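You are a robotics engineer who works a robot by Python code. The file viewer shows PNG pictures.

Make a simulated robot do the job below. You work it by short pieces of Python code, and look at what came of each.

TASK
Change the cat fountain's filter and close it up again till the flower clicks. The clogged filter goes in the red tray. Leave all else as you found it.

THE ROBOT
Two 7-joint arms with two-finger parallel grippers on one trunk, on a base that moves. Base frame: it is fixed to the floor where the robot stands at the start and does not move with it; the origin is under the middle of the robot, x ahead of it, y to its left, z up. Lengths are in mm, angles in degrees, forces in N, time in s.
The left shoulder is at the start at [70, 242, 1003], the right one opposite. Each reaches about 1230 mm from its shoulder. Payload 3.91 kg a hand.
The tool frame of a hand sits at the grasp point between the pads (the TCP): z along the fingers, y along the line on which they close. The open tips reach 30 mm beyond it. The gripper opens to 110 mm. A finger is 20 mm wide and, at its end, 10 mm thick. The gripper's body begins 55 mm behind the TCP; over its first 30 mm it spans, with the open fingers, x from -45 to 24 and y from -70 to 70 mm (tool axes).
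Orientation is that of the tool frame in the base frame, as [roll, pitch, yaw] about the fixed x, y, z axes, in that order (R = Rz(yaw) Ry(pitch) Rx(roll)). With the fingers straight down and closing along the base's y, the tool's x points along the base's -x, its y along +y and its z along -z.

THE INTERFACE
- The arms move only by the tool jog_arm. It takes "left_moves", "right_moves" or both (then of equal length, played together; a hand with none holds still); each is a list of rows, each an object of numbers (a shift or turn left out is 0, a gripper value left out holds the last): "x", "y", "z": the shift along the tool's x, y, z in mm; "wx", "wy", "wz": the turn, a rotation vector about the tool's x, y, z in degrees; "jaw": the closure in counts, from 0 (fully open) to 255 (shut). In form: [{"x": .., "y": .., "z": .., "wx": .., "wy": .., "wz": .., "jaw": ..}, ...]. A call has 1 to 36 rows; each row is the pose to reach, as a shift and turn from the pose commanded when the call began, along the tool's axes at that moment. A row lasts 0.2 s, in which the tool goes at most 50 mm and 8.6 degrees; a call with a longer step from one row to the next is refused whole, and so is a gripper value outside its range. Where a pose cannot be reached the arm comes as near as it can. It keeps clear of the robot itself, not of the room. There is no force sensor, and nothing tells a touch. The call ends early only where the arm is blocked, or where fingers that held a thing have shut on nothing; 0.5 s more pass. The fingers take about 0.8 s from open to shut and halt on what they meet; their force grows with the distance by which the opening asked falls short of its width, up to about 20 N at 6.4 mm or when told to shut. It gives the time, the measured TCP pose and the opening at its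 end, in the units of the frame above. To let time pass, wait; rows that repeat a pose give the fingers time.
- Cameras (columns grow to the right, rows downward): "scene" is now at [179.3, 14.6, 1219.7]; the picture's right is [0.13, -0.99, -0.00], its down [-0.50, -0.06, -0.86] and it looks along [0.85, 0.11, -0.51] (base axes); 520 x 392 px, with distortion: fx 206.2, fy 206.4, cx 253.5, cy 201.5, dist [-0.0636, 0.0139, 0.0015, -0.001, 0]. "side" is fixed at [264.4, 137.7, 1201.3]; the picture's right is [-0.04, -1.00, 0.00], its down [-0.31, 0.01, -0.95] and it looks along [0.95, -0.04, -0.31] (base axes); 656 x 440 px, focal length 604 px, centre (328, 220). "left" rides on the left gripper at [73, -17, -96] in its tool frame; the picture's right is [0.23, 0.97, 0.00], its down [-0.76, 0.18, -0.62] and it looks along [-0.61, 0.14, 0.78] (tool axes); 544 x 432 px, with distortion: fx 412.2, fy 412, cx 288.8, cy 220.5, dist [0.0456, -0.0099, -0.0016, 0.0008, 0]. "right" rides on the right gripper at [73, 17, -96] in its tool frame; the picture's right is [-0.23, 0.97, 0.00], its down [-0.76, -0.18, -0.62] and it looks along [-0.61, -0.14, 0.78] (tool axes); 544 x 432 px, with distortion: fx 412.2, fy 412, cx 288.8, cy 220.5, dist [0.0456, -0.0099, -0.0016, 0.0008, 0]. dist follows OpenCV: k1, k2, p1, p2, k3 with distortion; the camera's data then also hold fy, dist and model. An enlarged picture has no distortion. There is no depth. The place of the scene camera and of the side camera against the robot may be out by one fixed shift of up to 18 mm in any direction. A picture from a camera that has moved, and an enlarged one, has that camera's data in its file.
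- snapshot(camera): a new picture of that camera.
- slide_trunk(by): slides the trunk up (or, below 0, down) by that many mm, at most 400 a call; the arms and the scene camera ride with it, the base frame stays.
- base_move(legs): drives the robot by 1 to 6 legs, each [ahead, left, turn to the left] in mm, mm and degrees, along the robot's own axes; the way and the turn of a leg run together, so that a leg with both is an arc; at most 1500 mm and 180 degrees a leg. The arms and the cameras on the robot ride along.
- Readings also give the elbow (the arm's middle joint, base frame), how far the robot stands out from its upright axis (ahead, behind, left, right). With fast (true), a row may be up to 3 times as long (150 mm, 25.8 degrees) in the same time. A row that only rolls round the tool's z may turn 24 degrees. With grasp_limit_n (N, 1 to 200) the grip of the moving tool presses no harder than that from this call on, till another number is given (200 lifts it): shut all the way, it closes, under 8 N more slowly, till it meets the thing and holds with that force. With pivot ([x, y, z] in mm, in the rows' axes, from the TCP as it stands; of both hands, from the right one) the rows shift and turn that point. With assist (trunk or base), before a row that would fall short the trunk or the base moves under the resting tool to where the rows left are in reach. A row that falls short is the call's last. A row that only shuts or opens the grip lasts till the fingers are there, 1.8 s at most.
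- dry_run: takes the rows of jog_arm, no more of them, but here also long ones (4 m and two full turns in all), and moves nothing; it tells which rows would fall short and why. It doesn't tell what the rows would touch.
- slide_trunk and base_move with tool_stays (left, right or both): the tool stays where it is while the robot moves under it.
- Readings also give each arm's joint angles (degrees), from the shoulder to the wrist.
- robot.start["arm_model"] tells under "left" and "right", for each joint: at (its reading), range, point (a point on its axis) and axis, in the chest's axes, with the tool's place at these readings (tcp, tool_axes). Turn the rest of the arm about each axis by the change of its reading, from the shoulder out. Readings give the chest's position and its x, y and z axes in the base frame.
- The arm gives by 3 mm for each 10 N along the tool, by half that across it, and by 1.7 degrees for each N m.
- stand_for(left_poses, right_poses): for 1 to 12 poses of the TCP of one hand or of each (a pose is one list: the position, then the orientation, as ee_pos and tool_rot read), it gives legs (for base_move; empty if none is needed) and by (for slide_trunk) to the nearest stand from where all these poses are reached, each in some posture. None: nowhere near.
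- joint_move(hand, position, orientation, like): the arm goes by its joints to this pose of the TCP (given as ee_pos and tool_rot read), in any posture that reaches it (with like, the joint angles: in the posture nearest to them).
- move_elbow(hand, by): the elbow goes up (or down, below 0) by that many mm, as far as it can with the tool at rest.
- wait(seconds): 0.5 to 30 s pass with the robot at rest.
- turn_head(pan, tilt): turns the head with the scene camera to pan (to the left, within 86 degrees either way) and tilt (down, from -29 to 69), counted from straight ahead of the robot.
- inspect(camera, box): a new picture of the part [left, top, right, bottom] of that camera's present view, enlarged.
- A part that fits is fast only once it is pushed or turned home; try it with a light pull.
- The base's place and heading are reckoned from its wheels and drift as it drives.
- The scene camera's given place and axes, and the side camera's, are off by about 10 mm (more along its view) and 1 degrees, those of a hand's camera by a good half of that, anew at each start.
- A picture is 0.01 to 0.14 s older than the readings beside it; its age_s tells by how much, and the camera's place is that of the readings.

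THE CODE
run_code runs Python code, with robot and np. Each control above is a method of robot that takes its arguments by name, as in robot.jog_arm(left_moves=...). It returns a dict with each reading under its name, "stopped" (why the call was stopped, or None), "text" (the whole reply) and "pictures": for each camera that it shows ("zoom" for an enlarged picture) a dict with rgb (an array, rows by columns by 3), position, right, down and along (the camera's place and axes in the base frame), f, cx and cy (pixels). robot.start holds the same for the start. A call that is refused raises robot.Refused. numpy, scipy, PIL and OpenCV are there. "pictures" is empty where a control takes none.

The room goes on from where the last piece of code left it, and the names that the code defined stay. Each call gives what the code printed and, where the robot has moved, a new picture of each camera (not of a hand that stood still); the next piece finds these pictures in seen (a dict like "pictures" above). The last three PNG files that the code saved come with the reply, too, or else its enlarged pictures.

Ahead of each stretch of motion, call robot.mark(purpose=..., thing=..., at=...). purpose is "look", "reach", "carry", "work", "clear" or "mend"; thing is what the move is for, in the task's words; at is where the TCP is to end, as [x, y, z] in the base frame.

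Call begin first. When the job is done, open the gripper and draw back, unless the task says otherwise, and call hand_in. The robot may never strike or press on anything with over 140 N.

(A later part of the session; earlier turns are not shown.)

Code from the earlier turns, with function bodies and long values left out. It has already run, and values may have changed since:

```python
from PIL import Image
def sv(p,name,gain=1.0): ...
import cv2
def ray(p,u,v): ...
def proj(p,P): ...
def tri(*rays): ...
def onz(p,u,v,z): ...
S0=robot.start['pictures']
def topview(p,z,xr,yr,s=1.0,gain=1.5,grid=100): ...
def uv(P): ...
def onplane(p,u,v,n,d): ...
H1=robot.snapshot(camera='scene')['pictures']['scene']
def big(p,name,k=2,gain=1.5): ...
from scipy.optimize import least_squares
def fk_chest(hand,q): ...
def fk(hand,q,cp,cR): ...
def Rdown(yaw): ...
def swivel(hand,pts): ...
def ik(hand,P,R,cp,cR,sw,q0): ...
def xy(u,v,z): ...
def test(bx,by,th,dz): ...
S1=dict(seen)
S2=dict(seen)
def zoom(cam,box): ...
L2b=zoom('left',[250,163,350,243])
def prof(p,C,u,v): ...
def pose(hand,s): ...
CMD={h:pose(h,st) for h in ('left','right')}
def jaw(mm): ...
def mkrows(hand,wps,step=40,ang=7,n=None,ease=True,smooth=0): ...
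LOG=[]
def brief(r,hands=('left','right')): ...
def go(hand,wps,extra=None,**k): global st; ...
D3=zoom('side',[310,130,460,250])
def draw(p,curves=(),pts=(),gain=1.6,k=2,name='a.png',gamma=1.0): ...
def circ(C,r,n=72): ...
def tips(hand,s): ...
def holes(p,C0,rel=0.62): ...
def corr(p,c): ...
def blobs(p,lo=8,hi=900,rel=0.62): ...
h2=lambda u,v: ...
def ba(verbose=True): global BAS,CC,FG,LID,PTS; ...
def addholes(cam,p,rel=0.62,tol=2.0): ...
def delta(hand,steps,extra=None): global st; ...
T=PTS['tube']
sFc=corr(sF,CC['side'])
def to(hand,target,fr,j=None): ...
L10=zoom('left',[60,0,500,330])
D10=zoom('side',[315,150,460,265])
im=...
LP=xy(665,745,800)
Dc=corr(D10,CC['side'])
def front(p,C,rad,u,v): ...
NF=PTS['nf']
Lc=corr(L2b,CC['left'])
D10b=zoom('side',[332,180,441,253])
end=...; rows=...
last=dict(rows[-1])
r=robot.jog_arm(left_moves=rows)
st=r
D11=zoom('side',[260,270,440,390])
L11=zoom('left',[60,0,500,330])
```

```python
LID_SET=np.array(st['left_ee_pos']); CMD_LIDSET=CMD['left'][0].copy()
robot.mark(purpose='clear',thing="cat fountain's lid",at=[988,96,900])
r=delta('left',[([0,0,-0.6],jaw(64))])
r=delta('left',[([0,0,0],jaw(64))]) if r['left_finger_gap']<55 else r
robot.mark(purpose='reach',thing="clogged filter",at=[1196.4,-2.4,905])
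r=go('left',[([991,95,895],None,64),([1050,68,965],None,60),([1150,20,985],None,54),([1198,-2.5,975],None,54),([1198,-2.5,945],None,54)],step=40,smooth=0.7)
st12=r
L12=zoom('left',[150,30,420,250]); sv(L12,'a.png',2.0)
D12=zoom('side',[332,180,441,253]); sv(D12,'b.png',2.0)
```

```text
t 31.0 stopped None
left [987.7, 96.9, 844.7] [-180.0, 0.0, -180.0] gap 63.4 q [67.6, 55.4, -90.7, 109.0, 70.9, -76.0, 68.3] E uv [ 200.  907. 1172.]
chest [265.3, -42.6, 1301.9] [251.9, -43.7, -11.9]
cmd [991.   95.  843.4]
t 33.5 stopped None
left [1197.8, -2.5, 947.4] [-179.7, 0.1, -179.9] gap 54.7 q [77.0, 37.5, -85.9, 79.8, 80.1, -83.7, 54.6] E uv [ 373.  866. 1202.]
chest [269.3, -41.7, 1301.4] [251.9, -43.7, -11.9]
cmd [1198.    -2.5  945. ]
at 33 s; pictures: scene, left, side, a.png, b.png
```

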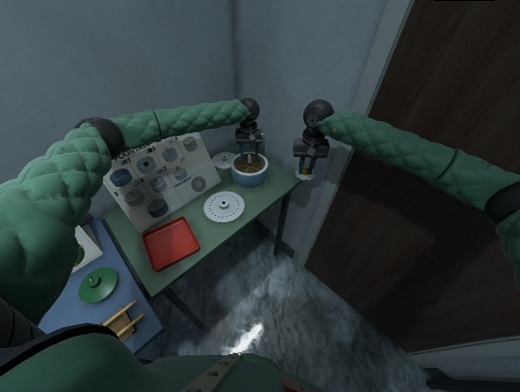

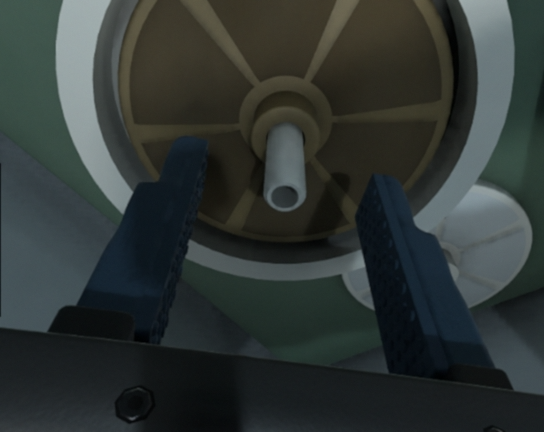

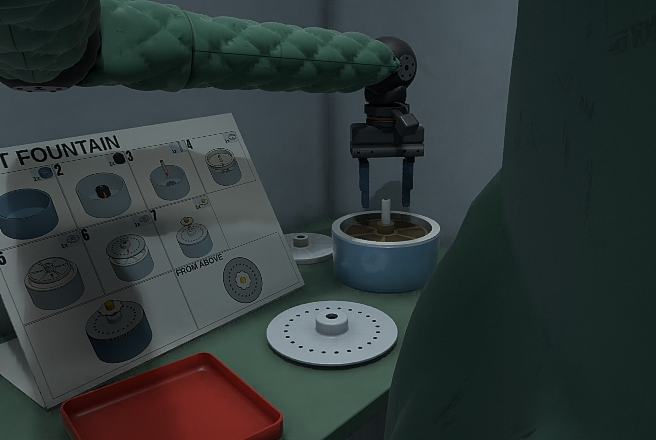

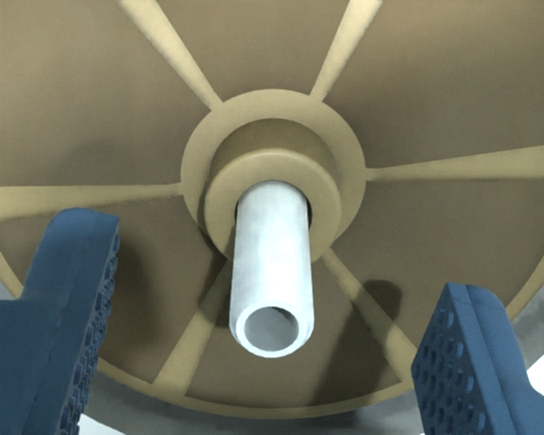

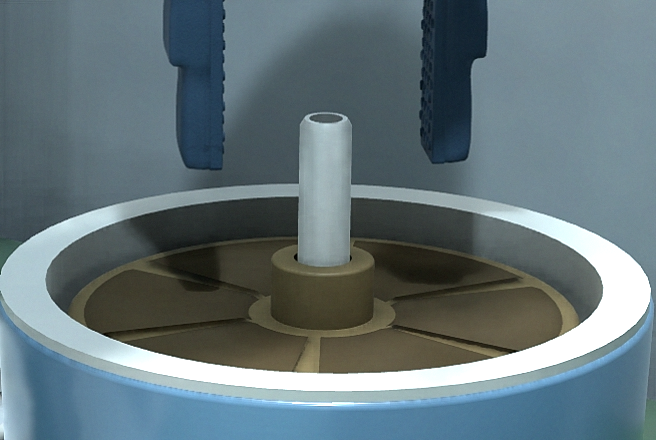

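```python
S12=dict(seen)
Lc=corr(L12,CC['left']);Dc=corr(D12,CC['side'])
fl,e1=tri(ray(Lc,273,175),ray(Dc,322,312.5)); tb,e2=tri(ray(Lc,271.5,329),ray(Dc,326,117.5))
print('flange',fl,e1,'tube',tb,e2,onz(Lc,271.5,329,928.5))
assert abs(fl[2]-872.5)<2
robot.mark(purpose='reach',thing="clogged filter",at=[1196.4,-2.4,905])
r=to('left',[1196.4,-2.4,906.5],[.3,.75,1],j=[jaw(52),jaw(48),jaw(45)])
e=np.array([1196.4,-2.4,905.3])-r['left_ee_pos']; print(e)
assert np.abs(e).max()<4
r=delta('left',[(e,jaw(36)),(e,255)])
st13=r; CMD_FIL=CMD['left'][0].copy()
L13=zoom('left',[150,70,420,330]); sv(L13,'a.png',1.8)
D13=zoom('side',[332,180,441,253]); sv(D13,'b.png',1.9)
for px in ((283,4),(171,57),(227,154),(326,117)): print(onz(corr(S1['left'],CC['left']),*px,822))
sc=corr(S1['side'],CC['side'])
for px in ((207,353),(61,406),(284,419)): print(onz(sc,*px,822))
```

```text
flange [1194.13   -2.39  873.95] [0.4, 0.4] tube [1195.02   -2.52  928.79] [0.2, 0.2] [1195.12   -2.7   928.5 ]
t 34.6 stopped None
left [1194.8, -2.3, 907.3] [180.0, -0.1, 179.9] gap 44.7 q [75.2, 36.8, -87.3, 78.4, 79.1, -81.2, 54.2] E uv [ 378.  863. 1187.]
chest [269.3, -42.2, 1301.1] [251.9, -43.7, -11.9]
cmd [1196.6   -2.4  904.1]
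[ 1.6 -0.1 -2. ]
t 35.6 stopped None
left [1197.6, -2.7, 904.4] [-179.9, -0.2, -180.0] gap 27.3 q [75.0, 36.5, -87.2, 77.8, 79.1, -81.1, 53.9] E uv [ 377.  863. 1184.]
chest [269.1, -42.1, 1301.1] [251.9, -43.7, -11.9]
cmd [1198.2   -2.5  902.1]
[681.98 293.8  822.  ]
[780.86 156.65 822.  ]
[914.74 251.92 822.  ]
[817.78 391.42 822.  ]
[915.9  250.62 822.  ]
[817.29 387.82 822.  ]
[781.55 153.84 822.  ]
at 36 s; pictures: scene, left, side, a.png, b.png
```

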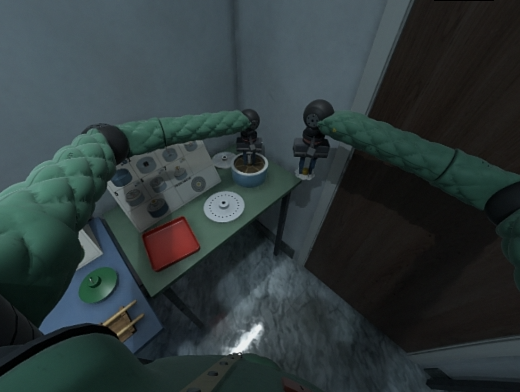

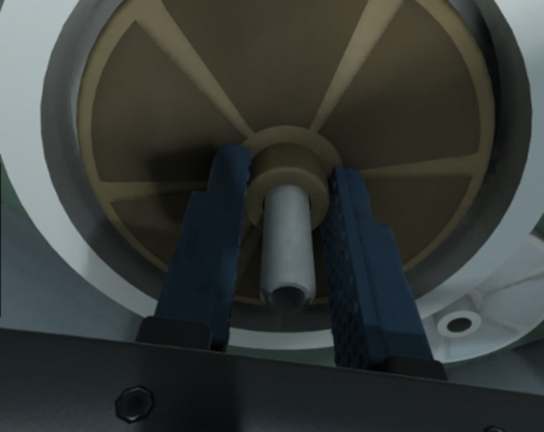

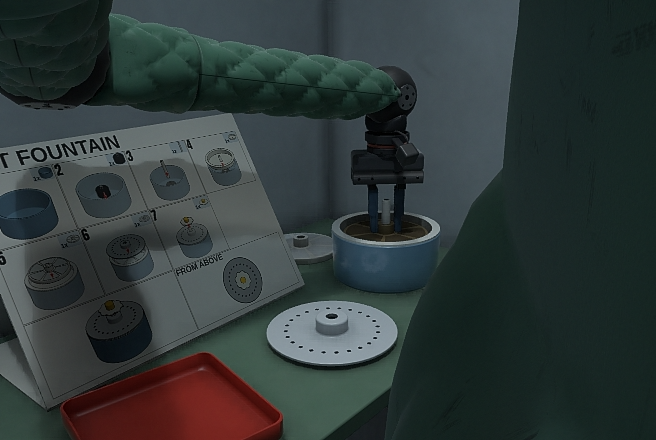

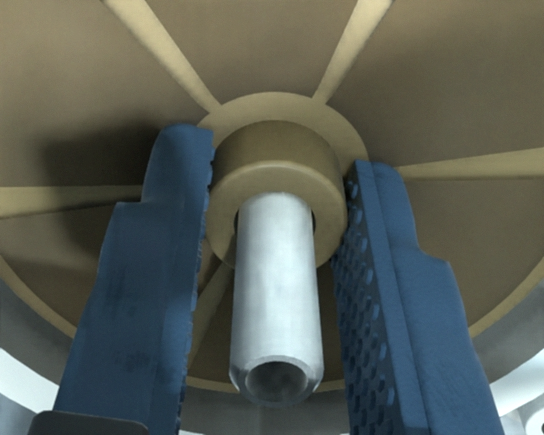

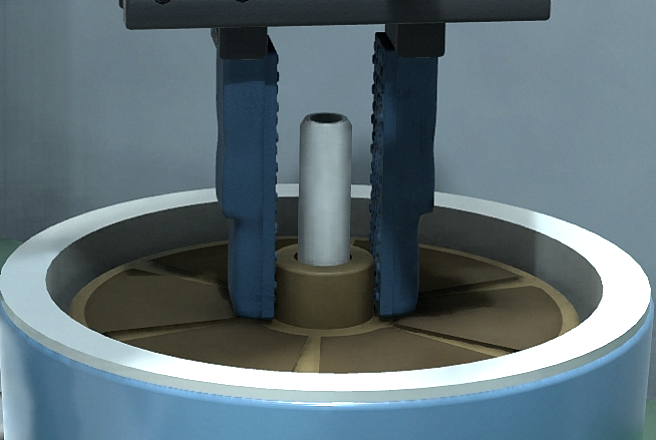

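```python
S13=dict(seen)
robot.mark(purpose='carry',thing="clogged filter",at=[799,273,847])
r=delta('left',[([0,0,z],None) for z in (5,17,33,50,66,80,88)])
st14=r
L14=zoom('left',[150,70,420,330]); sv(L14,'a.png',1.8)
D14=zoom('side',[315,150,460,265]); sv(D14,'b.png',2.0)
wp=[([1110,45,992],None,None),([900,205,935],None,None),([803,272,890],None,None),([803,272,856],None,None)]
rows,end,_=mkrows('left',wp,step=44,smooth=0.8); print(robot.dry_run(left_moves=rows)['text'])
cp=np.array(st['chest position']);cR=np.array(st['chest axes']).T
for sw in (-5,0,5):
    q,e,pts=ik('left',np.array([799,273,847.]),Rdown(0),cp,cR,sw,np.array(st['left_joint angles'])); print(sw,e,q.round(),uv(pts[3]).round(),uv(pts[5]).round())
for s in LOG[-8:]: print(swivel('left',fk('left',s['left_joint angles'],cp,cR)[2]))
```

```text
t 37.4 stopped None
left [1195.7, -2.1, 992.0] [-179.9, -0.2, 179.9] gap 27.3 q [79.7, 38.1, -85.4, 81.3, 82.0, -86.7, 55.1] E uv [ 370.  870. 1225.]
chest [267.1, -43.5, 1302.0] [251.9, -43.7, -11.9]
cmd [1198.2   -2.5  990.1]
every row is in reach
-5 3.2777306329155033e-13 [ -3.  71. -23. 130.  59. -83.  58.] [ -86.  838. 1114.] [ 400.  743. 1037.]
0 5.362740098633616e-13 [  4.  75. -33. 130.  60. -79.  60.] [ -75.  856. 1147.] [ 400.  743. 1037.]
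5 3.268663148952397e-13 [ 17.  79. -47. 130.  61. -75.  62.] [ -62.  872. 1181.] [ 400.  743. 1037.]
-2.966533063758352
-3.0203937392238385
-4.246827189028035
1.9319563716379708
-3.4376285398059707
-2.39361023719222
-2.487828805566711
-3.786725559098705
at 37 s; pictures: scene, left, side, a.png, b.png
```

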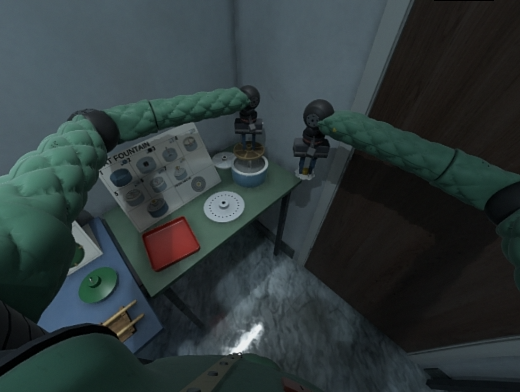

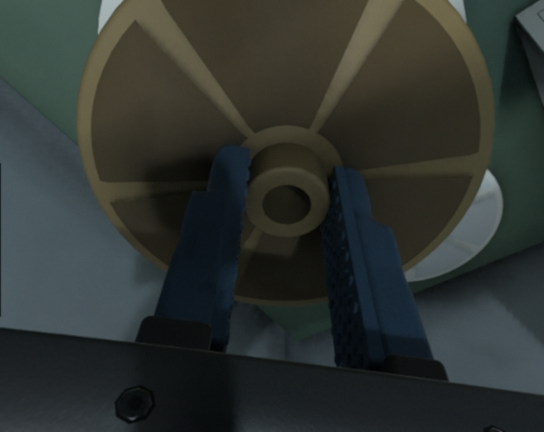

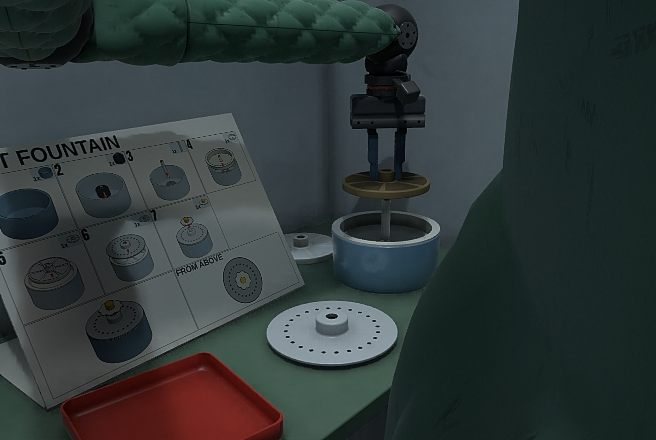

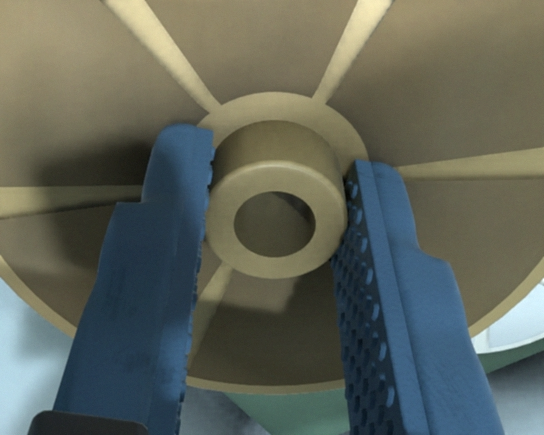

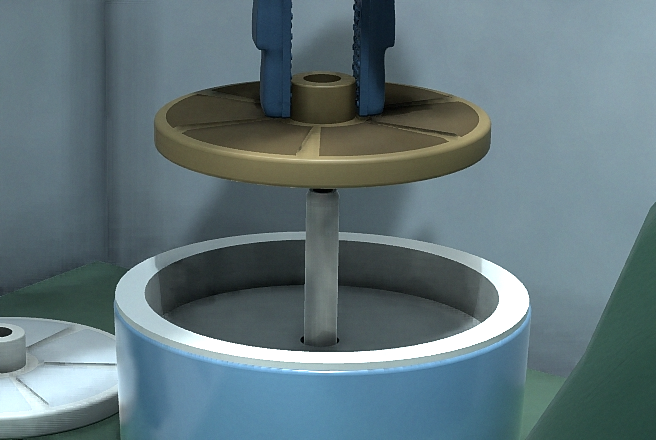

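```python
S14=dict(seen)
last=dict(rows[-1]); last['z']+=9.5; rows.append(last)
r=robot.jog_arm(left_moves=rows); st=r; LOG.append(r); brief(r,('left',)); assert r['stopped'] is None
CMD['left']=(end[0]-[0,0,9.5],end[1])
D15=zoom('side',[50,290,300,440]); sv(D15,'a.png',2.0)
C15=zoom('scene',[125,205,220,280]); sv(C15,'b.png',1.8)
```

```text
t 40.9 stopped None
left [801.4, 271.7, 847.4] [-179.9, -0.2, -180.0] gap 27.3 q [59.5, 81.4, -93.0, 130.8, 63.2, -68.6, 66.8] E uv [ -36.  891. 1244.]
chest [265.8, -39.6, 1301.1] [251.9, -43.7, -11.9]
at 41 s; pictures: scene, left, side, a.png, b.png
```

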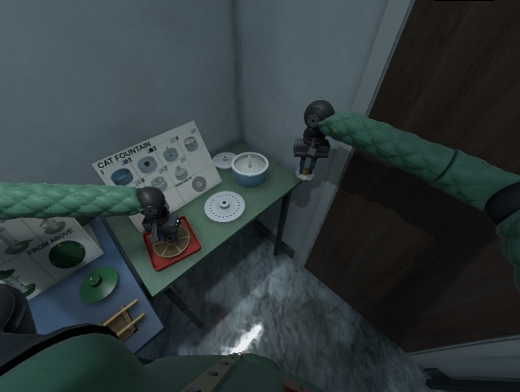

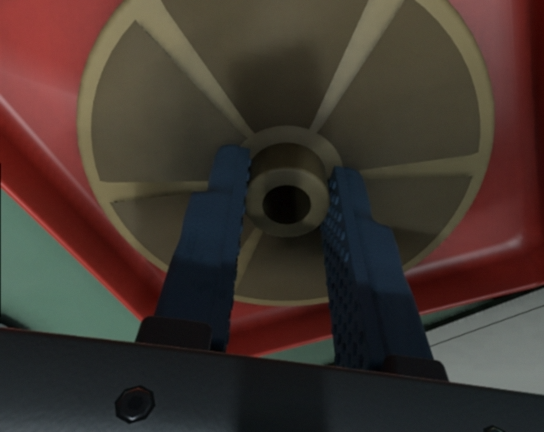

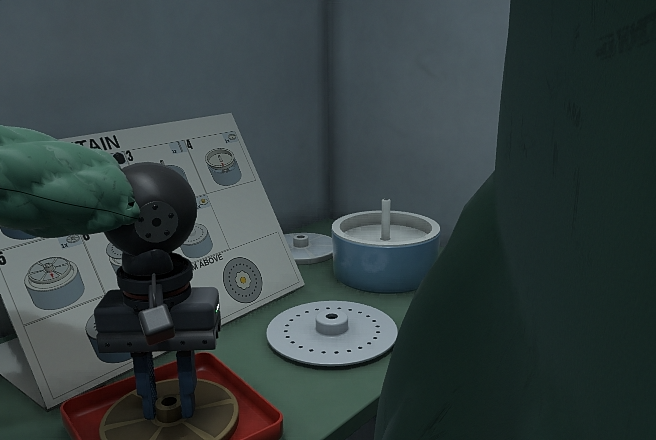

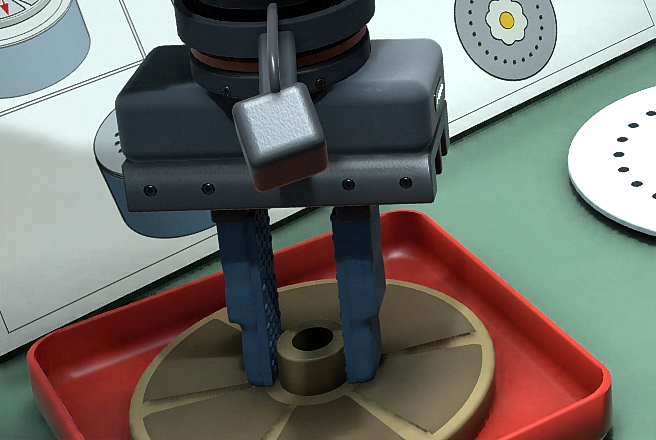

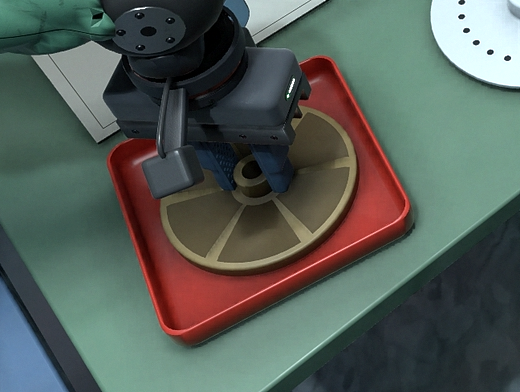

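```python
TR,e=tri(ray(corr(S2['left'],CC['left']),392,286),ray(sc,231,113)); print('TR',TR,uv(TR),e)
TL,e=tri(ray(corr(S1['left'],CC['left']),415,302),ray(S1['scene'],187,112),ray(S2['scene'],92,164)); print('TL',TL,uv(TL),e)
BR=np.array([1148.75,131.67,805.1]); BL=onz(sc,47,405,805); print('BL',uv(BL))
TL=TR+BL-BR
CARD=np.array([BL+a*(BR-BL)+b*(TR-BR) for a in np.linspace(0,1,60) for b in np.linspace(0,1,40)])
def segd(A,B,P):
    t=np.clip((P-A)@(B-A)/((B-A)@(B-A)),0,1); d=np.linalg.norm(P-A-t[:,None]*(B-A),axis=1); i=d.argmin(); return round(d[i]),round(t[i],2)
for z in (975,845):
  for sw in (-10,0,15,30,45):
    q,e,pts=ik('left',np.array([NF[0],NF[1],z]),Rdown(22),cp,cR,sw,np.array(st14['left_joint angles'])); print(z,sw,round(e),q.round(),uv(pts[3]).round(),'forearm-card',segd(pts[4],pts[5],CARD),segd(pts[3],pts[5],CARD))
robot.mark(purpose='clear',thing="clogged filter",at=[802,272,900])
r=delta('left',[([0,0,-1.2],jaw(50))])
robot.mark(purpose='reach',thing="new filter",at=[NF[0],NF[1],844])
wp=[([803,272,895],None,52),(xy(560,745,965),Rdown(6),52),(xy(830,800,995),Rdown(16),52),(xy(872,900,995),Rdown(20),52),([NF[0]+1.5,NF[1],975],Rdown(22),52)]
rows,end,_=mkrows('left',wp,step=45,smooth=1.0); d=robot.dry_run(left_moves=rows)['text']; print(d)
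assert 'every row is in reach' in d
r=go('left',wp,step=45,smooth=1.0); st16=r
L16=zoom('left',[190,0,380,150]); sv(L16,'a.png',1.8)
```

```text
TR [1252.82  244.14 1063.82] [ 752.31 1030.87 1063.82] [0.0, 0.0]
TL [ 897.01  496.21 1110.66] [ 320.09  973.69 1110.66] [6.1, 14.5, 11.5]
BL [336.65 879.45 805.  ]
975 -10 0 [ 75.  37. -76.  58.  77. -88.  55.] [ 383.  868. 1192.] forearm-card (120, np.float64(0.7)) (125, np.float64(0.81))
975 0 0 [ 81.  37. -88.  58.  86. -83.  55.] [ 385.  874. 1230.] forearm-card (127, np.float64(0.73)) (131, np.float64(0.82))
975 15 0 [  90.   36. -107.   58.   99.  -75.   55.] [ 396.  874. 1287.] forearm-card (137, np.float64(0.77)) (139, np.float64(0.85))
975 30 0 [  97.   33. -125.   58.  112.  -68.   53.] [ 416.  862. 1339.] forearm-card (146, np.float64(0.83)) (146, np.float64(0.88))
975 45 0 [ 103.   28. -141.   58.  127.  -61.   49.] [ 444.  840. 1385.] forearm-card (153, np.float64(0.89)) (152, np.float64(0.92))
845 -10 0 [ 68.  33. -75.  51.  74. -80.  51.] [ 399.  841. 1131.] forearm-card (51, np.float64(0.69)) (58, np.float64(0.8))
845 0 0 [ 73.  33. -87.  51.  83. -76.  52.] [ 405.  849. 1163.] forearm-card (53, np.float64(0.69)) (60, np.float64(0.8))
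845 15 0 [  80.   33. -105.   51.   96.  -69.   52.] [ 419.  853. 1209.] forearm-card (59, np.float64(0.7)) (65, np.float64(0.81))
845 30 0 [  87.   30. -122.   51.  110.  -63.   50.] [ 441.  846. 1253.] forearm-card (67, np.float64(0.71)) (72, np.float64(0.81))
845 45 0 [  92.   26. -138.   51.  126.  -57.   47.] [ 468.  830. 1291.] forearm-card (77, np.float64(0.73)) (79, np.float64(0.83))
t 41.6 stopped None
left [800.8, 272.0, 848.2] [-179.8, -0.3, -180.0] gap 50.0 q [59.4, 81.4, -93.0, 130.7, 63.3, -68.5, 66.7] E uv [ -36.  891. 1244.]
chest [265.6, -39.7, 1301.1] [251.9, -43.7, -11.9]
cmd [803.  272.  845.3]
every row is in reach
t 45.4 stopped None
left [1310.3, 138.4, 978.4] [-180.0, -0.1, -158.2] gap 53.2 q [79.1, 38.4, -83.3, 61.0, 82.4, -85.4, 56.2] E uv [ 372.  876. 1223.]
chest [269.4, -40.8, 1300.9] [251.9, -43.7, -11.9]
cmd [1312.34  138.36  975.  ]
at 45 s; pictures: scene, left, side, a.png
```

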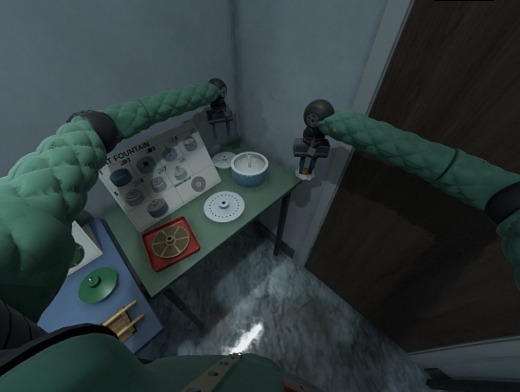

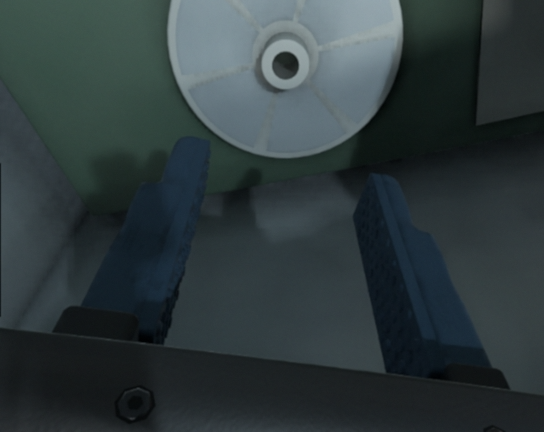

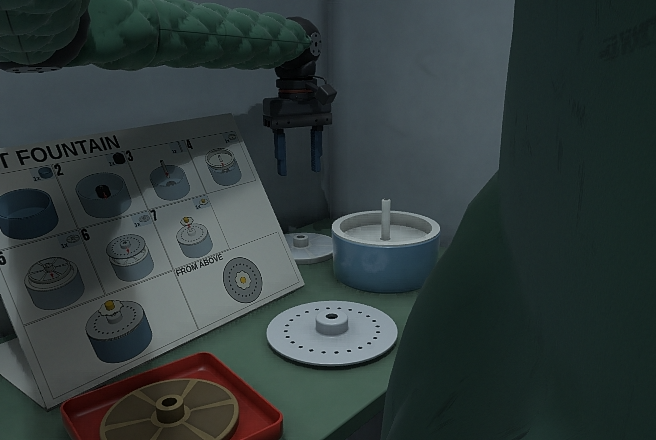

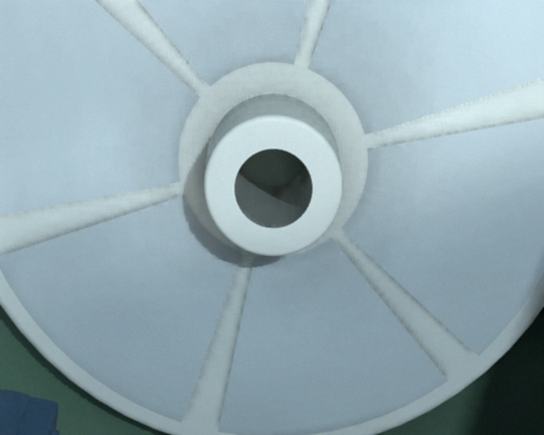

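```python
S16=dict(seen)
print('nf',onz(corr(L16,CC['left']),273.5,188.3,828.1))
cp=np.array(st['chest position']);cR=np.array(st['chest axes']).T
P,R=pose('left',st); W=P-R[:,2]*190; E=np.array(st['left_elbow'])
p_,R_,pts=fk('left',st['left_joint angles'],cp,cR); print(p_-P,pts[3]-E)
Z=zoom('side',[0,0,360,200]); Zc=corr(Z,CC['side'])
ax=[E+(W-E)*t for t in np.linspace(0,1,11)]
draw(Zc,[np.array(ax)+[0,0,dz] for dz in (40,-40)],ax,gain=1.6,gamma=0.7,name='a.png')
Z2=zoom('scene',[60,60,260,190])
n=np.cross(W-E,W-Z2['position']);n/=np.linalg.norm(n)
draw(Z2,[np.array(ax)+n*dz for dz in (40,-40)]+[np.array([BL,BR,TR,TL])],ax,gain=1.6,gamma=0.7,name='b.png')
```

```text
nf [1310.62  138.05  828.1 ]
[-5.24  2.93  7.68] [ 4.46  3.86 -4.42]
at 45 s; pictures: a.png, b.png
```

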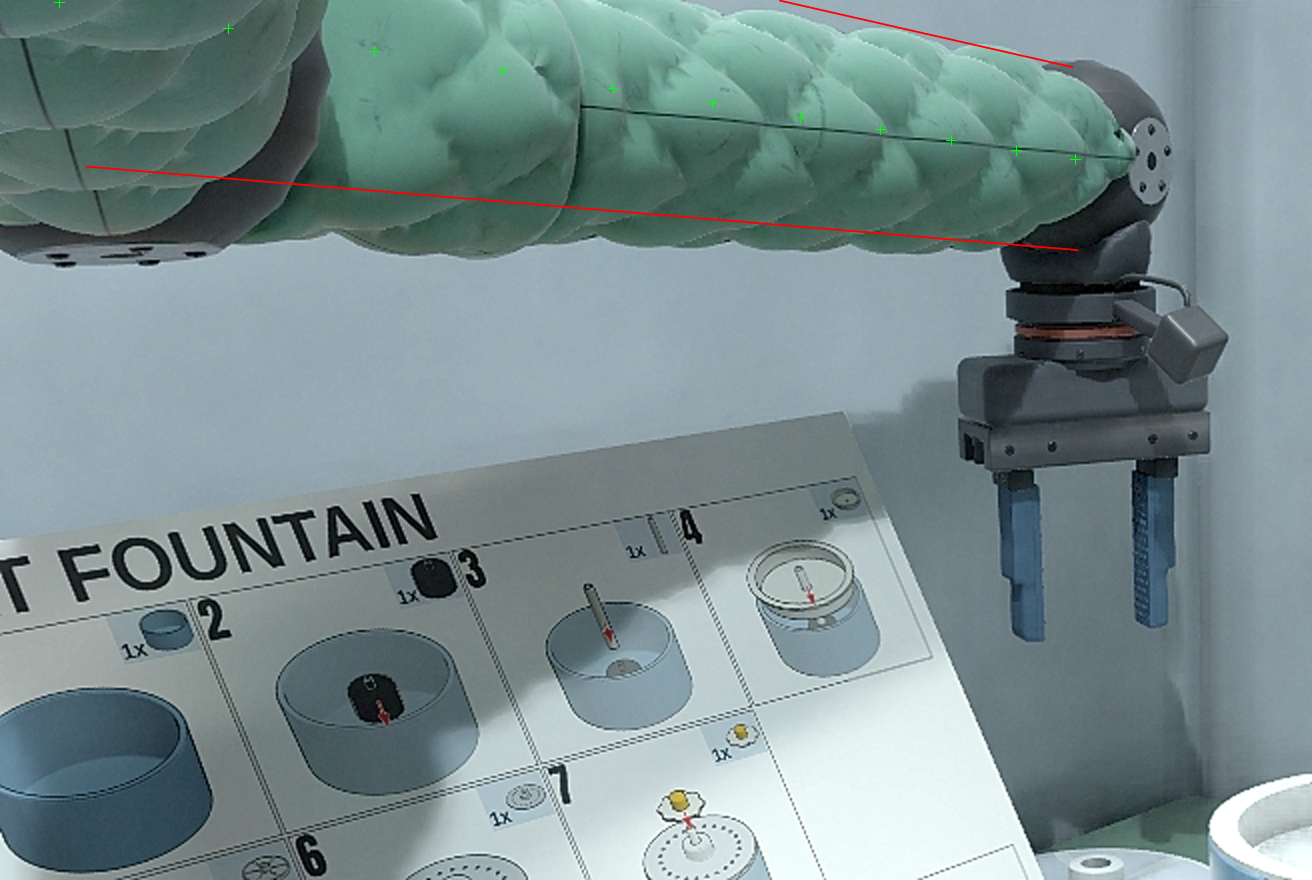

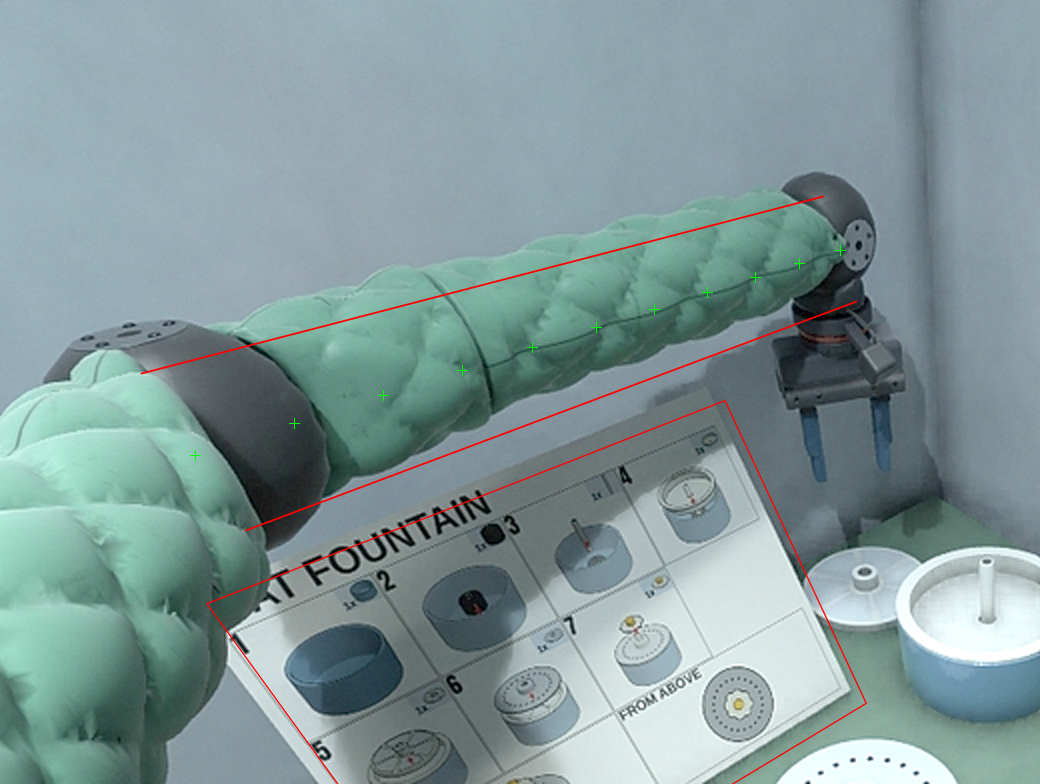

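```python
robot.mark(purpose='reach',thing="new filter",at=[1310.6,138.1,844])
r=robot.move_elbow(hand='left',by=150); st=r; brief(r,('left',))
def clr(s):
    P,R=pose('left',s); return segd(np.array(s['left_elbow']),P-R[:,2]*190,CARD)
print(clr(r))
assert r['left_elbow'][2]>1330
r=to('left',[1310.6,138.1,885],[.2,.55,.85,1]); st17=r; print(clr(r))
L17=zoom('left',[190,50,380,220]); sv(L17,'a.png',1.8)
D17=zoom('side',[150,40,420,280]); sv(D17,'b.png',2.0)
```

```text
t 47.5 stopped None
left [1310.4, 138.4, 978.9] [-180.0, 0.0, -158.2] gap 53.2 q [102.8, 31.7, -134.8, 61.1, 120.3, -63.4, 51.7] E uv [ 417.  849. 1384.]
chest [268.4, -42.7, 1303.3] [251.9, -43.7, -11.9]
(153, np.float64(0.91))
t 48.7 stopped None
left [1310.2, 137.6, 884.4] [179.9, 0.0, -158.2] gap 53.2 q [91.5, 32.6, -123.6, 56.5, 110.3, -63.4, 52.7] E uv [ 419.  856. 1295.]
chest [268.5, -42.9, 1303.1] [251.9, -43.7, -11.9]
cmd [1312.54  138.06  881.1 ]
(88, np.float64(0.84))
at 49 s; pictures: scene, left, side, a.png, b.png
```

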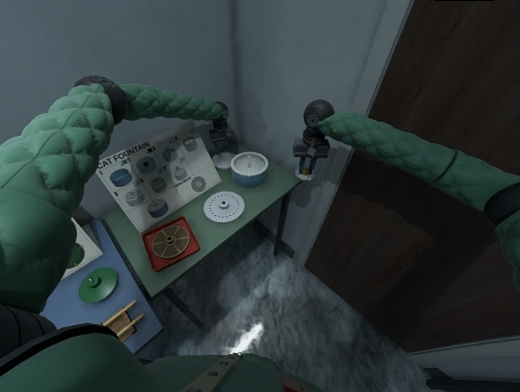

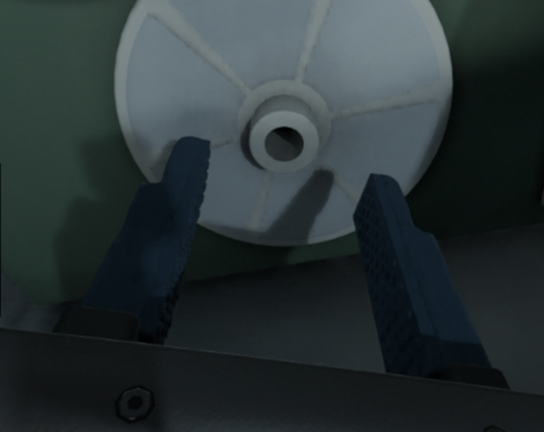

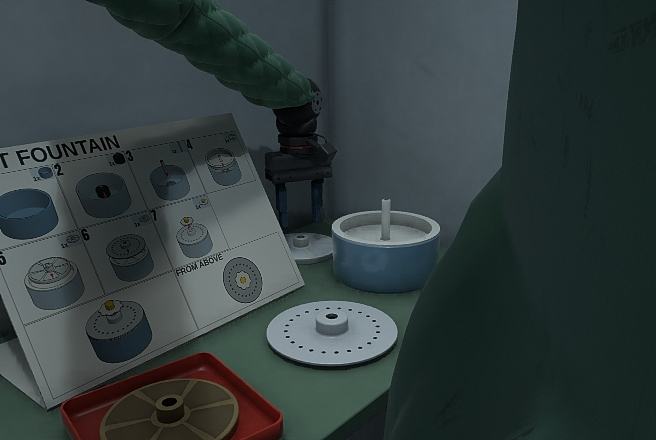

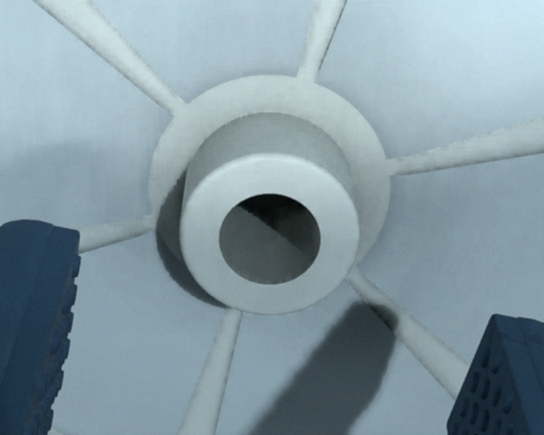

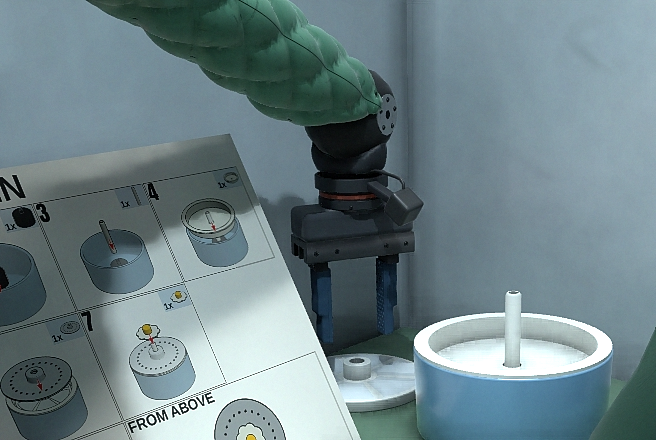

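```python
nf,e=tri(ray(corr(L17,CC['left']),270,239),ray(corr(L16,CC['left']),273.5,188.3),ray(corr(D3,CC['side']),*h2(39,784))); print(nf,e,onz(corr(L17,CC['left']),270,239,828.1))
r=to('left',[1310.6,138.0,846],[.35,.8,1],j=[jaw(50),jaw(46),jaw(43)]); print(clr(r))
e=np.array([1310.6,138.0,844.4])-r['left_ee_pos']; print(e)
assert np.abs(e).max()<4
e[:2]*=0.5
r=delta('left',[(e,jaw(35)),(e,255)]); print(clr(r))
st18=r
L18=zoom('left',[150,70,420,330]); sv(L18,'a.png',1.8)
D18=zoom('side',[150,60,420,300]); sv(D18,'b.png',2.0)
```

```text
[1310.32  138.37  828.33] [0.9, 0.4, 0.5] [1310.32  139.34  828.1 ]
t 49.7 stopped None
left [1310.9, 139.1, 844.7] [180.0, -0.4, -158.1] gap 43.4 q [88.5, 31.1, -123.7, 53.2, 111.3, -61.7, 51.0] E uv [ 431.  847. 1270.]
chest [268.6, -42.7, 1303.2] [251.9, -43.7, -11.9]
cmd [1312.94  138.46  842.7 ]
(71, np.float64(0.82))
[-0.3 -1.1 -0.3]
t 50.6 stopped None
left [1311.2, 139.3, 846.5] [-179.7, -0.1, -157.7] gap 25.5 q [88.5, 31.2, -123.7, 53.4, 111.1, -61.3, 51.6] E uv [ 429.  848. 1270.]
chest [268.3, -42.8, 1303.3] [251.9, -43.7, -11.9]
cmd [1312.79  137.91  842.4 ]
(71, np.float64(0.82))
at 51 s; pictures: scene, left, side, a.png, b.png
```

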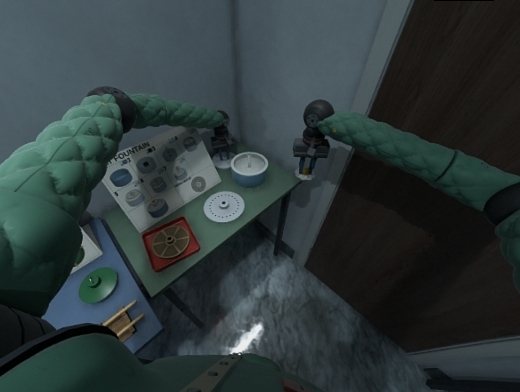

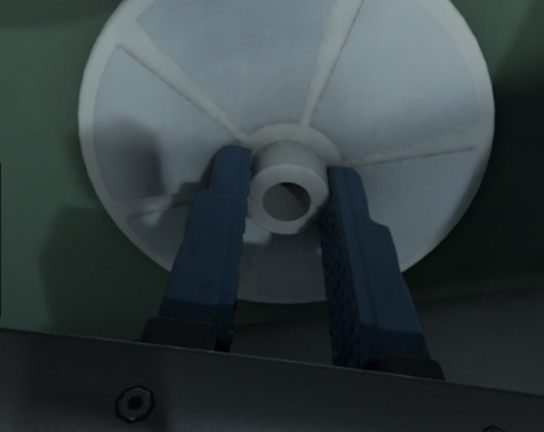

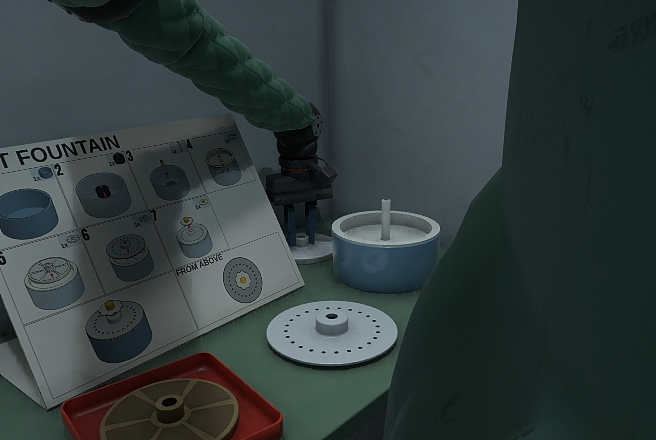

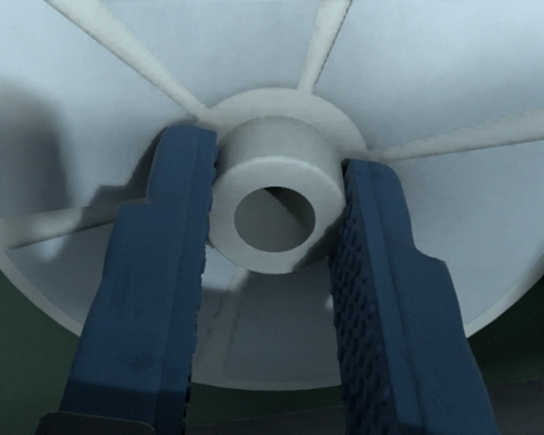

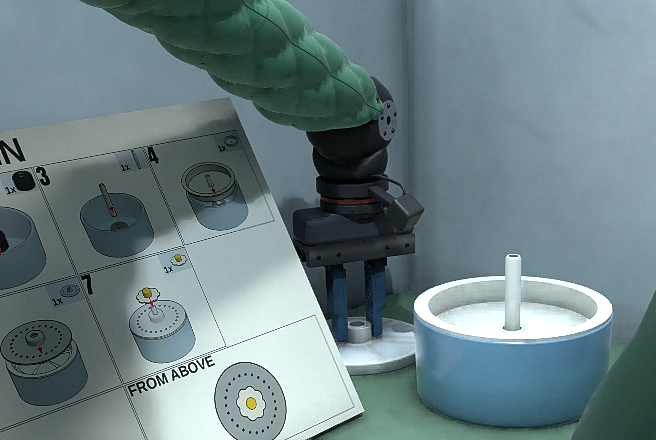

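```python
robot.mark(purpose='carry',thing="new filter",at=[1196.4,-2.4,905])
r=go('left',[([1312.8,137.9,935],None,None),([1275,92,995],Rdown(14),None),([1225,31,1000],Rdown(4),None),([1198.2,-2.5,988],Rdown(0),None)],step=36,smooth=0.8)
st19=r
L19=zoom('left',[150,70,420,330]); sv(L19,'a.png',1.8)
D19=zoom('side',[315,150,460,265]); sv(D19,'b.png',2.0)
C19=zoom('scene',[210,125,297,190]); sv(C19,'c.png',1.8)
```

```text
t 53.1 stopped None
left [1196.1, -1.4, 991.3] [-179.9, 0.2, 180.0] gap 25.5 q [102.7, 33.2, -123.6, 81.3, 105.2, -65.4, 53.8] E uv [ 410.  855. 1385.]
chest [267.3, -42.9, 1301.8] [251.9, -43.7, -11.9]
cmd [1198.2   -2.5  988. ]
at 53 s; pictures: scene, left, side, a.png, b.png, c.png
```

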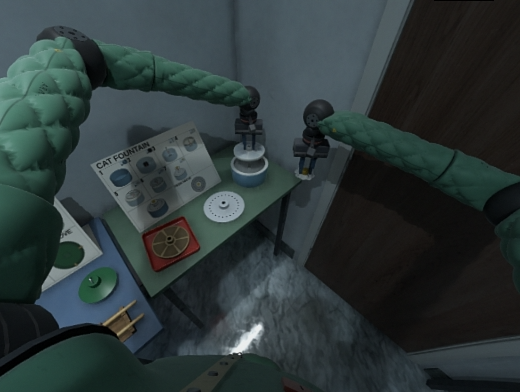

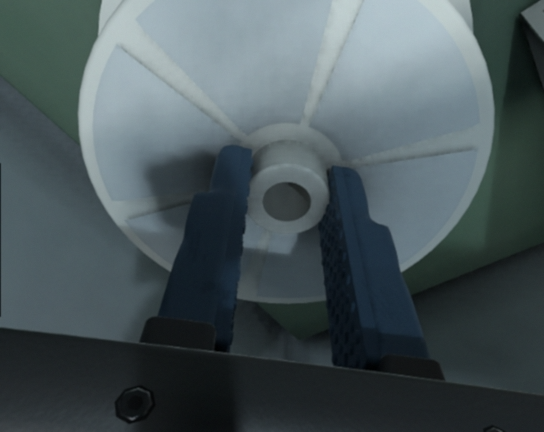

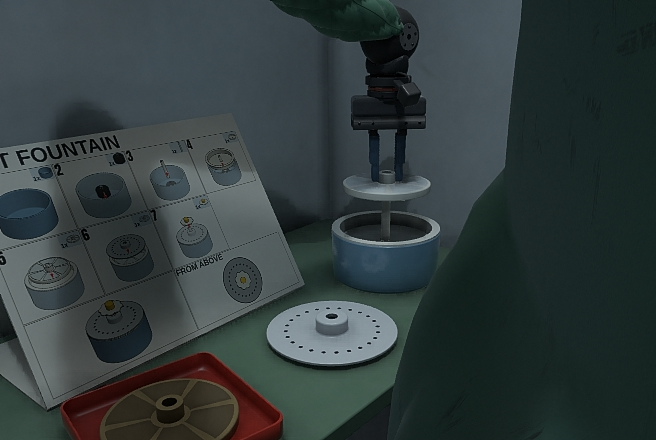

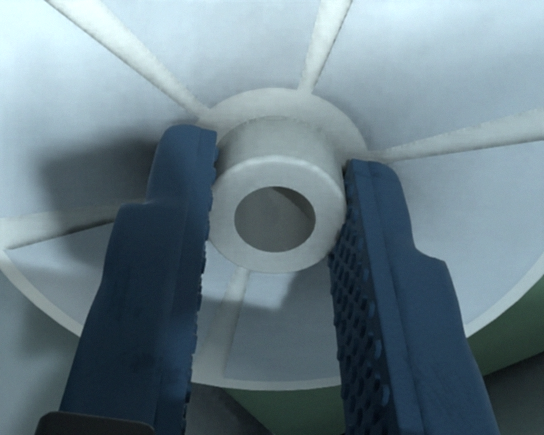

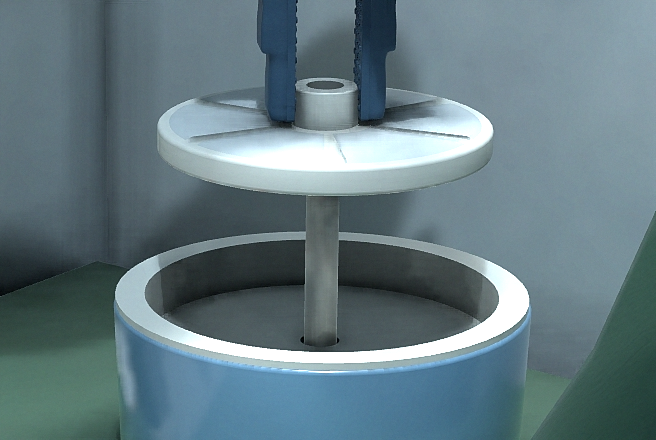

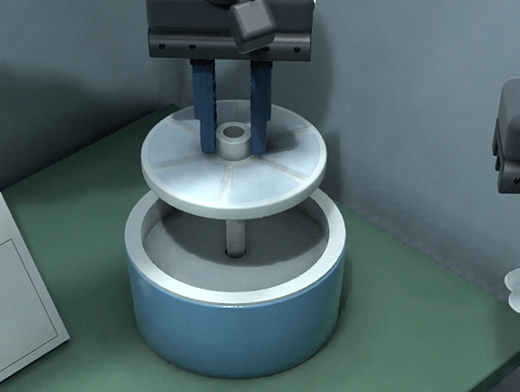

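```python
S19=dict(seen)
from scipy.ndimage import map_coordinates, gaussian_filter
def edgepts(p,c0,ax,ang=None,w=4,sign=0):
    """edge points near image ellipse (centre c0, semi-axes ax)"""
    g=gaussian_filter(p['rgb'].astype(float).mean(2),0.7); out=[]
    for a in (np.radians(ang) if ang is not None else np.linspace(0,2*np.pi,90,endpoint=False)):
        q=np.array(c0)+[ax[0]*np.cos(a),ax[1]*np.sin(a)]; n=np.array([np.cos(a)/ax[0],np.sin(a)/ax[1]]); n/=np.linalg.norm(n)
        t=np.arange(-w,w+.01,.1); v=map_coordinates(g,[q[1]+t*n[1],q[0]+t*n[0]],order=3,prefilter=False); d=np.gradient(v); d=np.abs(d) if sign==0 else d*sign
        i=d.argmax()
        if 0<i<len(t)-1: out.append(q+t[i]*n)
    return np.array(out)
def ell(p,c0,ax,**k):
    e=edgepts(p,c0,ax,**k)
    def f(x):
        d=e-x[:2]; c,s=np.cos(x[4]),np.sin(x[4]); a=d[:,0]*c+d[:,1]*s; b=-d[:,0]*s+d[:,1]*c
        F=(a/x[2])**2+(b/x[3])**2-1; return F/(2*np.sqrt((a/x[2]**2)**2+(b/x[3]**2)**2))
    s=least_squares(f,[*c0,*ax,0.01],loss='cauchy',f_scale=0.3); return s.x,np.median(np.abs(s.fun))
D19b=zoom('side',[332,165,441,238])
eS=ell(D19,(326,85),(19,5),w=2.5,sign=1); eC=ell(C19,(233.5,131.5),(10.5,6),w=2.5,sign=1); eL=ell(L19,(275,219),(41,33),sign=1); eL14=ell(L14,(274.5,224),(41,33),sign=1)
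eT=ell(D12,(326,117.5),(17,4.5),w=2.5,sign=1)
print(eS,eC,eL,eL14,eT,sep='\n')
def circ_edges(p,C,r,angs,w=4,sign=0):
    g=gaussian_filter(p['rgb'].astype(float).mean(2),0.7); out=[]; a=np.radians(angs)
    D=np.stack([np.cos(a),np.sin(a),0*a],1); Tn=np.stack([-np.sin(a),np.cos(a),0*a],1)
    Q=proj(p,C+r*D); Q2=proj(p,C+r*D+Tn*.5); Q3=proj(p,C+(r+1)*D)
    for q,q2,q3 in zip(Q,Q2,Q3):
        if not(w<q[0]<g.shape[1]-w-1 and w<q[1]<g.shape[0]-w-1): continue
        n=np.array([(q2-q)[1],-(q2-q)[0]]); n/=np.linalg.norm(n); n*=np.sign(n@(q3-q))
        t=np.arange(-w,w+.01,.1); v=map_coordinates(g,[q[1]+t*n[1],q[0]+t*n[0]],order=3,prefilter=False); d=np.gradient(v); d=np.abs(d) if sign==0 else d*sign
        i=d.argmax()
        if 0<i<len(t)-1: out.append(q+t[i]*n)
    return np.array(out)
def cres(p,C,r,e):
    Q=proj(p,circ(C,r,720)); i=np.linalg.norm(e[:,None]-Q[None],axis=2).argmin(1); t=Q[(i+1)%720]-Q[i-1]; t/=np.linalg.norm(t,axis=1)[:,None]
    d=e-Q[i]; return d[:,0]*t[:,1]-d[:,1]*t[:,0]
# inner rim of the tray in the side camera and in the left camera (earlier picture), with the tube
Dc=corr(D12,CC['side']); Lc=corr(S12['left'],CC['left'])
e1=circ_edges(Dc,np.array([1196.4,-2.4,882.7]),74.5,np.arange(0,360,3),w=5,sign=1)
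s=least_squares(lambda x:cres(Dc,np.array([1196.4,x[0],x[1]]),x[2],e1),[-2.4,882.7,74.5],loss='cauchy',f_scale=.4); print('rim side',s.x,np.median(np.abs(s.fun)))
RIM=np.array([1196.4,*s.x[:2]]);RIN=s.x[2]
e2=circ_edges(Lc,RIM,RIN,np.arange(0,360,3),w=5,sign=1)
s=least_squares(lambda x:cres(Lc,x,RIN,e2),RIM,loss='cauchy',f_scale=.3); print('rim left12',s.x,np.median(np.abs(s.fun)),len(e2)); rim12=s.x
e3=circ_edges(Lc,rim12,88,np.arange(0,360,3),w=5,sign=-1)
s=least_squares(lambda x:cres(Lc,rim12,x[0],e3),[88],loss='cauchy',f_scale=.3); ROUT=s.x[0]; print('rout',ROUT)
eT12=ell(L12,(271.5,329),(27,22),w=4,sign=1); TZ=prof(Dc,RIM,*eT[0][:2]); print('tube side',TZ)
print('tube-rim in left12',onz(corr(L12,CC['left']),*eT12[0][:2],rim12[2]+TZ[2]-RIM[2])-rim12)
```

```text
(array([324.79,  84.59,  18.76,   4.38,   0.01]), np.float64(0.06302662868904815))
(array([233.17, 131.51,  10.49,   6.01,  -0.  ]), np.float64(0.04209267414584408))
(array([274.41, 218.87,  40.74,  33.02,   0.  ]), np.float64(0.0424601601567344))
(array([274.23, 223.85,  40.95,  33.06,  -0.  ]), np.float64(0.03631481423895187))
(array([325.68, 118.07,  16.64,   4.5 ,   0.02]), np.float64(0.10029000899572638))
rim side [ -2.1  883.16  75.15] 0.0860395619436469
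rim left12 [1196.4   -2.3  881.3] 0.08492056723025876 83
rout 87.83330884519144
tube side [1196.36   -2.39  928.33]
tube-rim in left12 [ 0.04 -0.19 45.17]
at 53 s; pictures: 113_zoom.png
```

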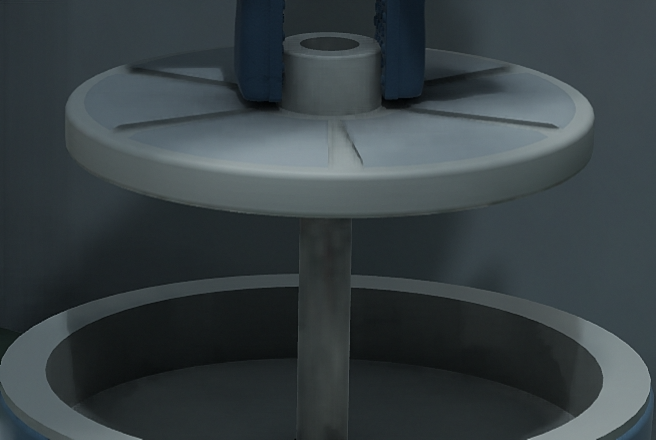

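```python
TUBE=np.array([1196.4,-2.4,928.4])
def reg_scene(p,angs_in,angs_out,c0,extra=()):
    c=c0.copy()
    for it in range(2):
        pc=corr(p,c); ei=circ_edges(pc,RIM,RIN,angs_in,w=3 if it==0 else 1.5,sign=1); eo=circ_edges(pc,RIM,ROUT,angs_out,w=3 if it==0 else 1.5,sign=-1)
        def f(c):
            q=corr(p,c); return np.r_[cres(q,RIM,RIN,ei)/.3,cres(q,RIM,ROUT,eo)/.3,np.concatenate([(proj(q,P)[0]-px)/.1 for P,px in extra] or [[]]),(c-c0)/PRI]
        s=least_squares(f,c,loss='soft_l1'); c=s.x
    return c,np.median(np.abs(s.fun))
def aim(p,P,px):
    return np.r_[0,0,0,least_squares(lambda a:proj(corr(p,np.r_[0,0,0,a,0]),P)[0]-px,[0,0]).x,0]
PRI=np.array([15,15,20,1.5,1.5,1.])
eT2=ell(Z2,h2(986.5,561.5),(2.6,1.6),w=1.5,sign=1); print(eT2)
c0=aim(Z2,TUBE,eT2[0][:2])
cS,m=reg_scene(C19,np.arange(60,300,3),np.r_[np.arange(55,110,3),np.arange(250,305,3)],c0); print(cS,m,'tube check px',proj(corr(Z2,cS),TUBE)-eT2[0][:2])
H,e=tri(ray(corr(C19,cS),*eC[0][:2]),ray(corr(D19,CC['side']),*eS[0][:2])); print('side+scene',H,e)
draw(corr(C19,cS),[circ(RIM,RIN),circ(RIM,ROUT),circ(H,8),circ(H-[0,0,16],70)],name='a.png')
# left camera registered on rim + card corner
L19c=zoom('left',[450,0,544,75]); L19d=zoom('left',[60,0,154,75]); 
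im=np.hstack([L19c['rgb'],L19d['rgb']]); Image.fromarray(np.clip(im*1.7,0,255).astype(np.uint8)).save('b.png')
print(proj(corr(L19c,CC['left']),BR))
o,d=ray(corr(L19,CC['left']),*eL[0][:2]); print('left(reading)+side',tri((o,d),ray(corr(D19,CC['side']),*eS[0][:2])))
```

```text
(array([492.92, 280.32,   1.9 ,   1.15,  -0.05]), np.float64(0.0598132301209251))
[ 3.2  -2.01 -4.25 -0.92  0.62  0.4 ] 0.21282070657423824 tube check px [[0.18 0.22]]
side+scene [1196.32   -2.38  973.71] [0.2, 0.2]
[[402.61  79.04]]
left(reading)+side (array([1196.07,   -2.44,  973.72]), [0.1, 0.1])
at 53 s; pictures: a.png, b.png
```

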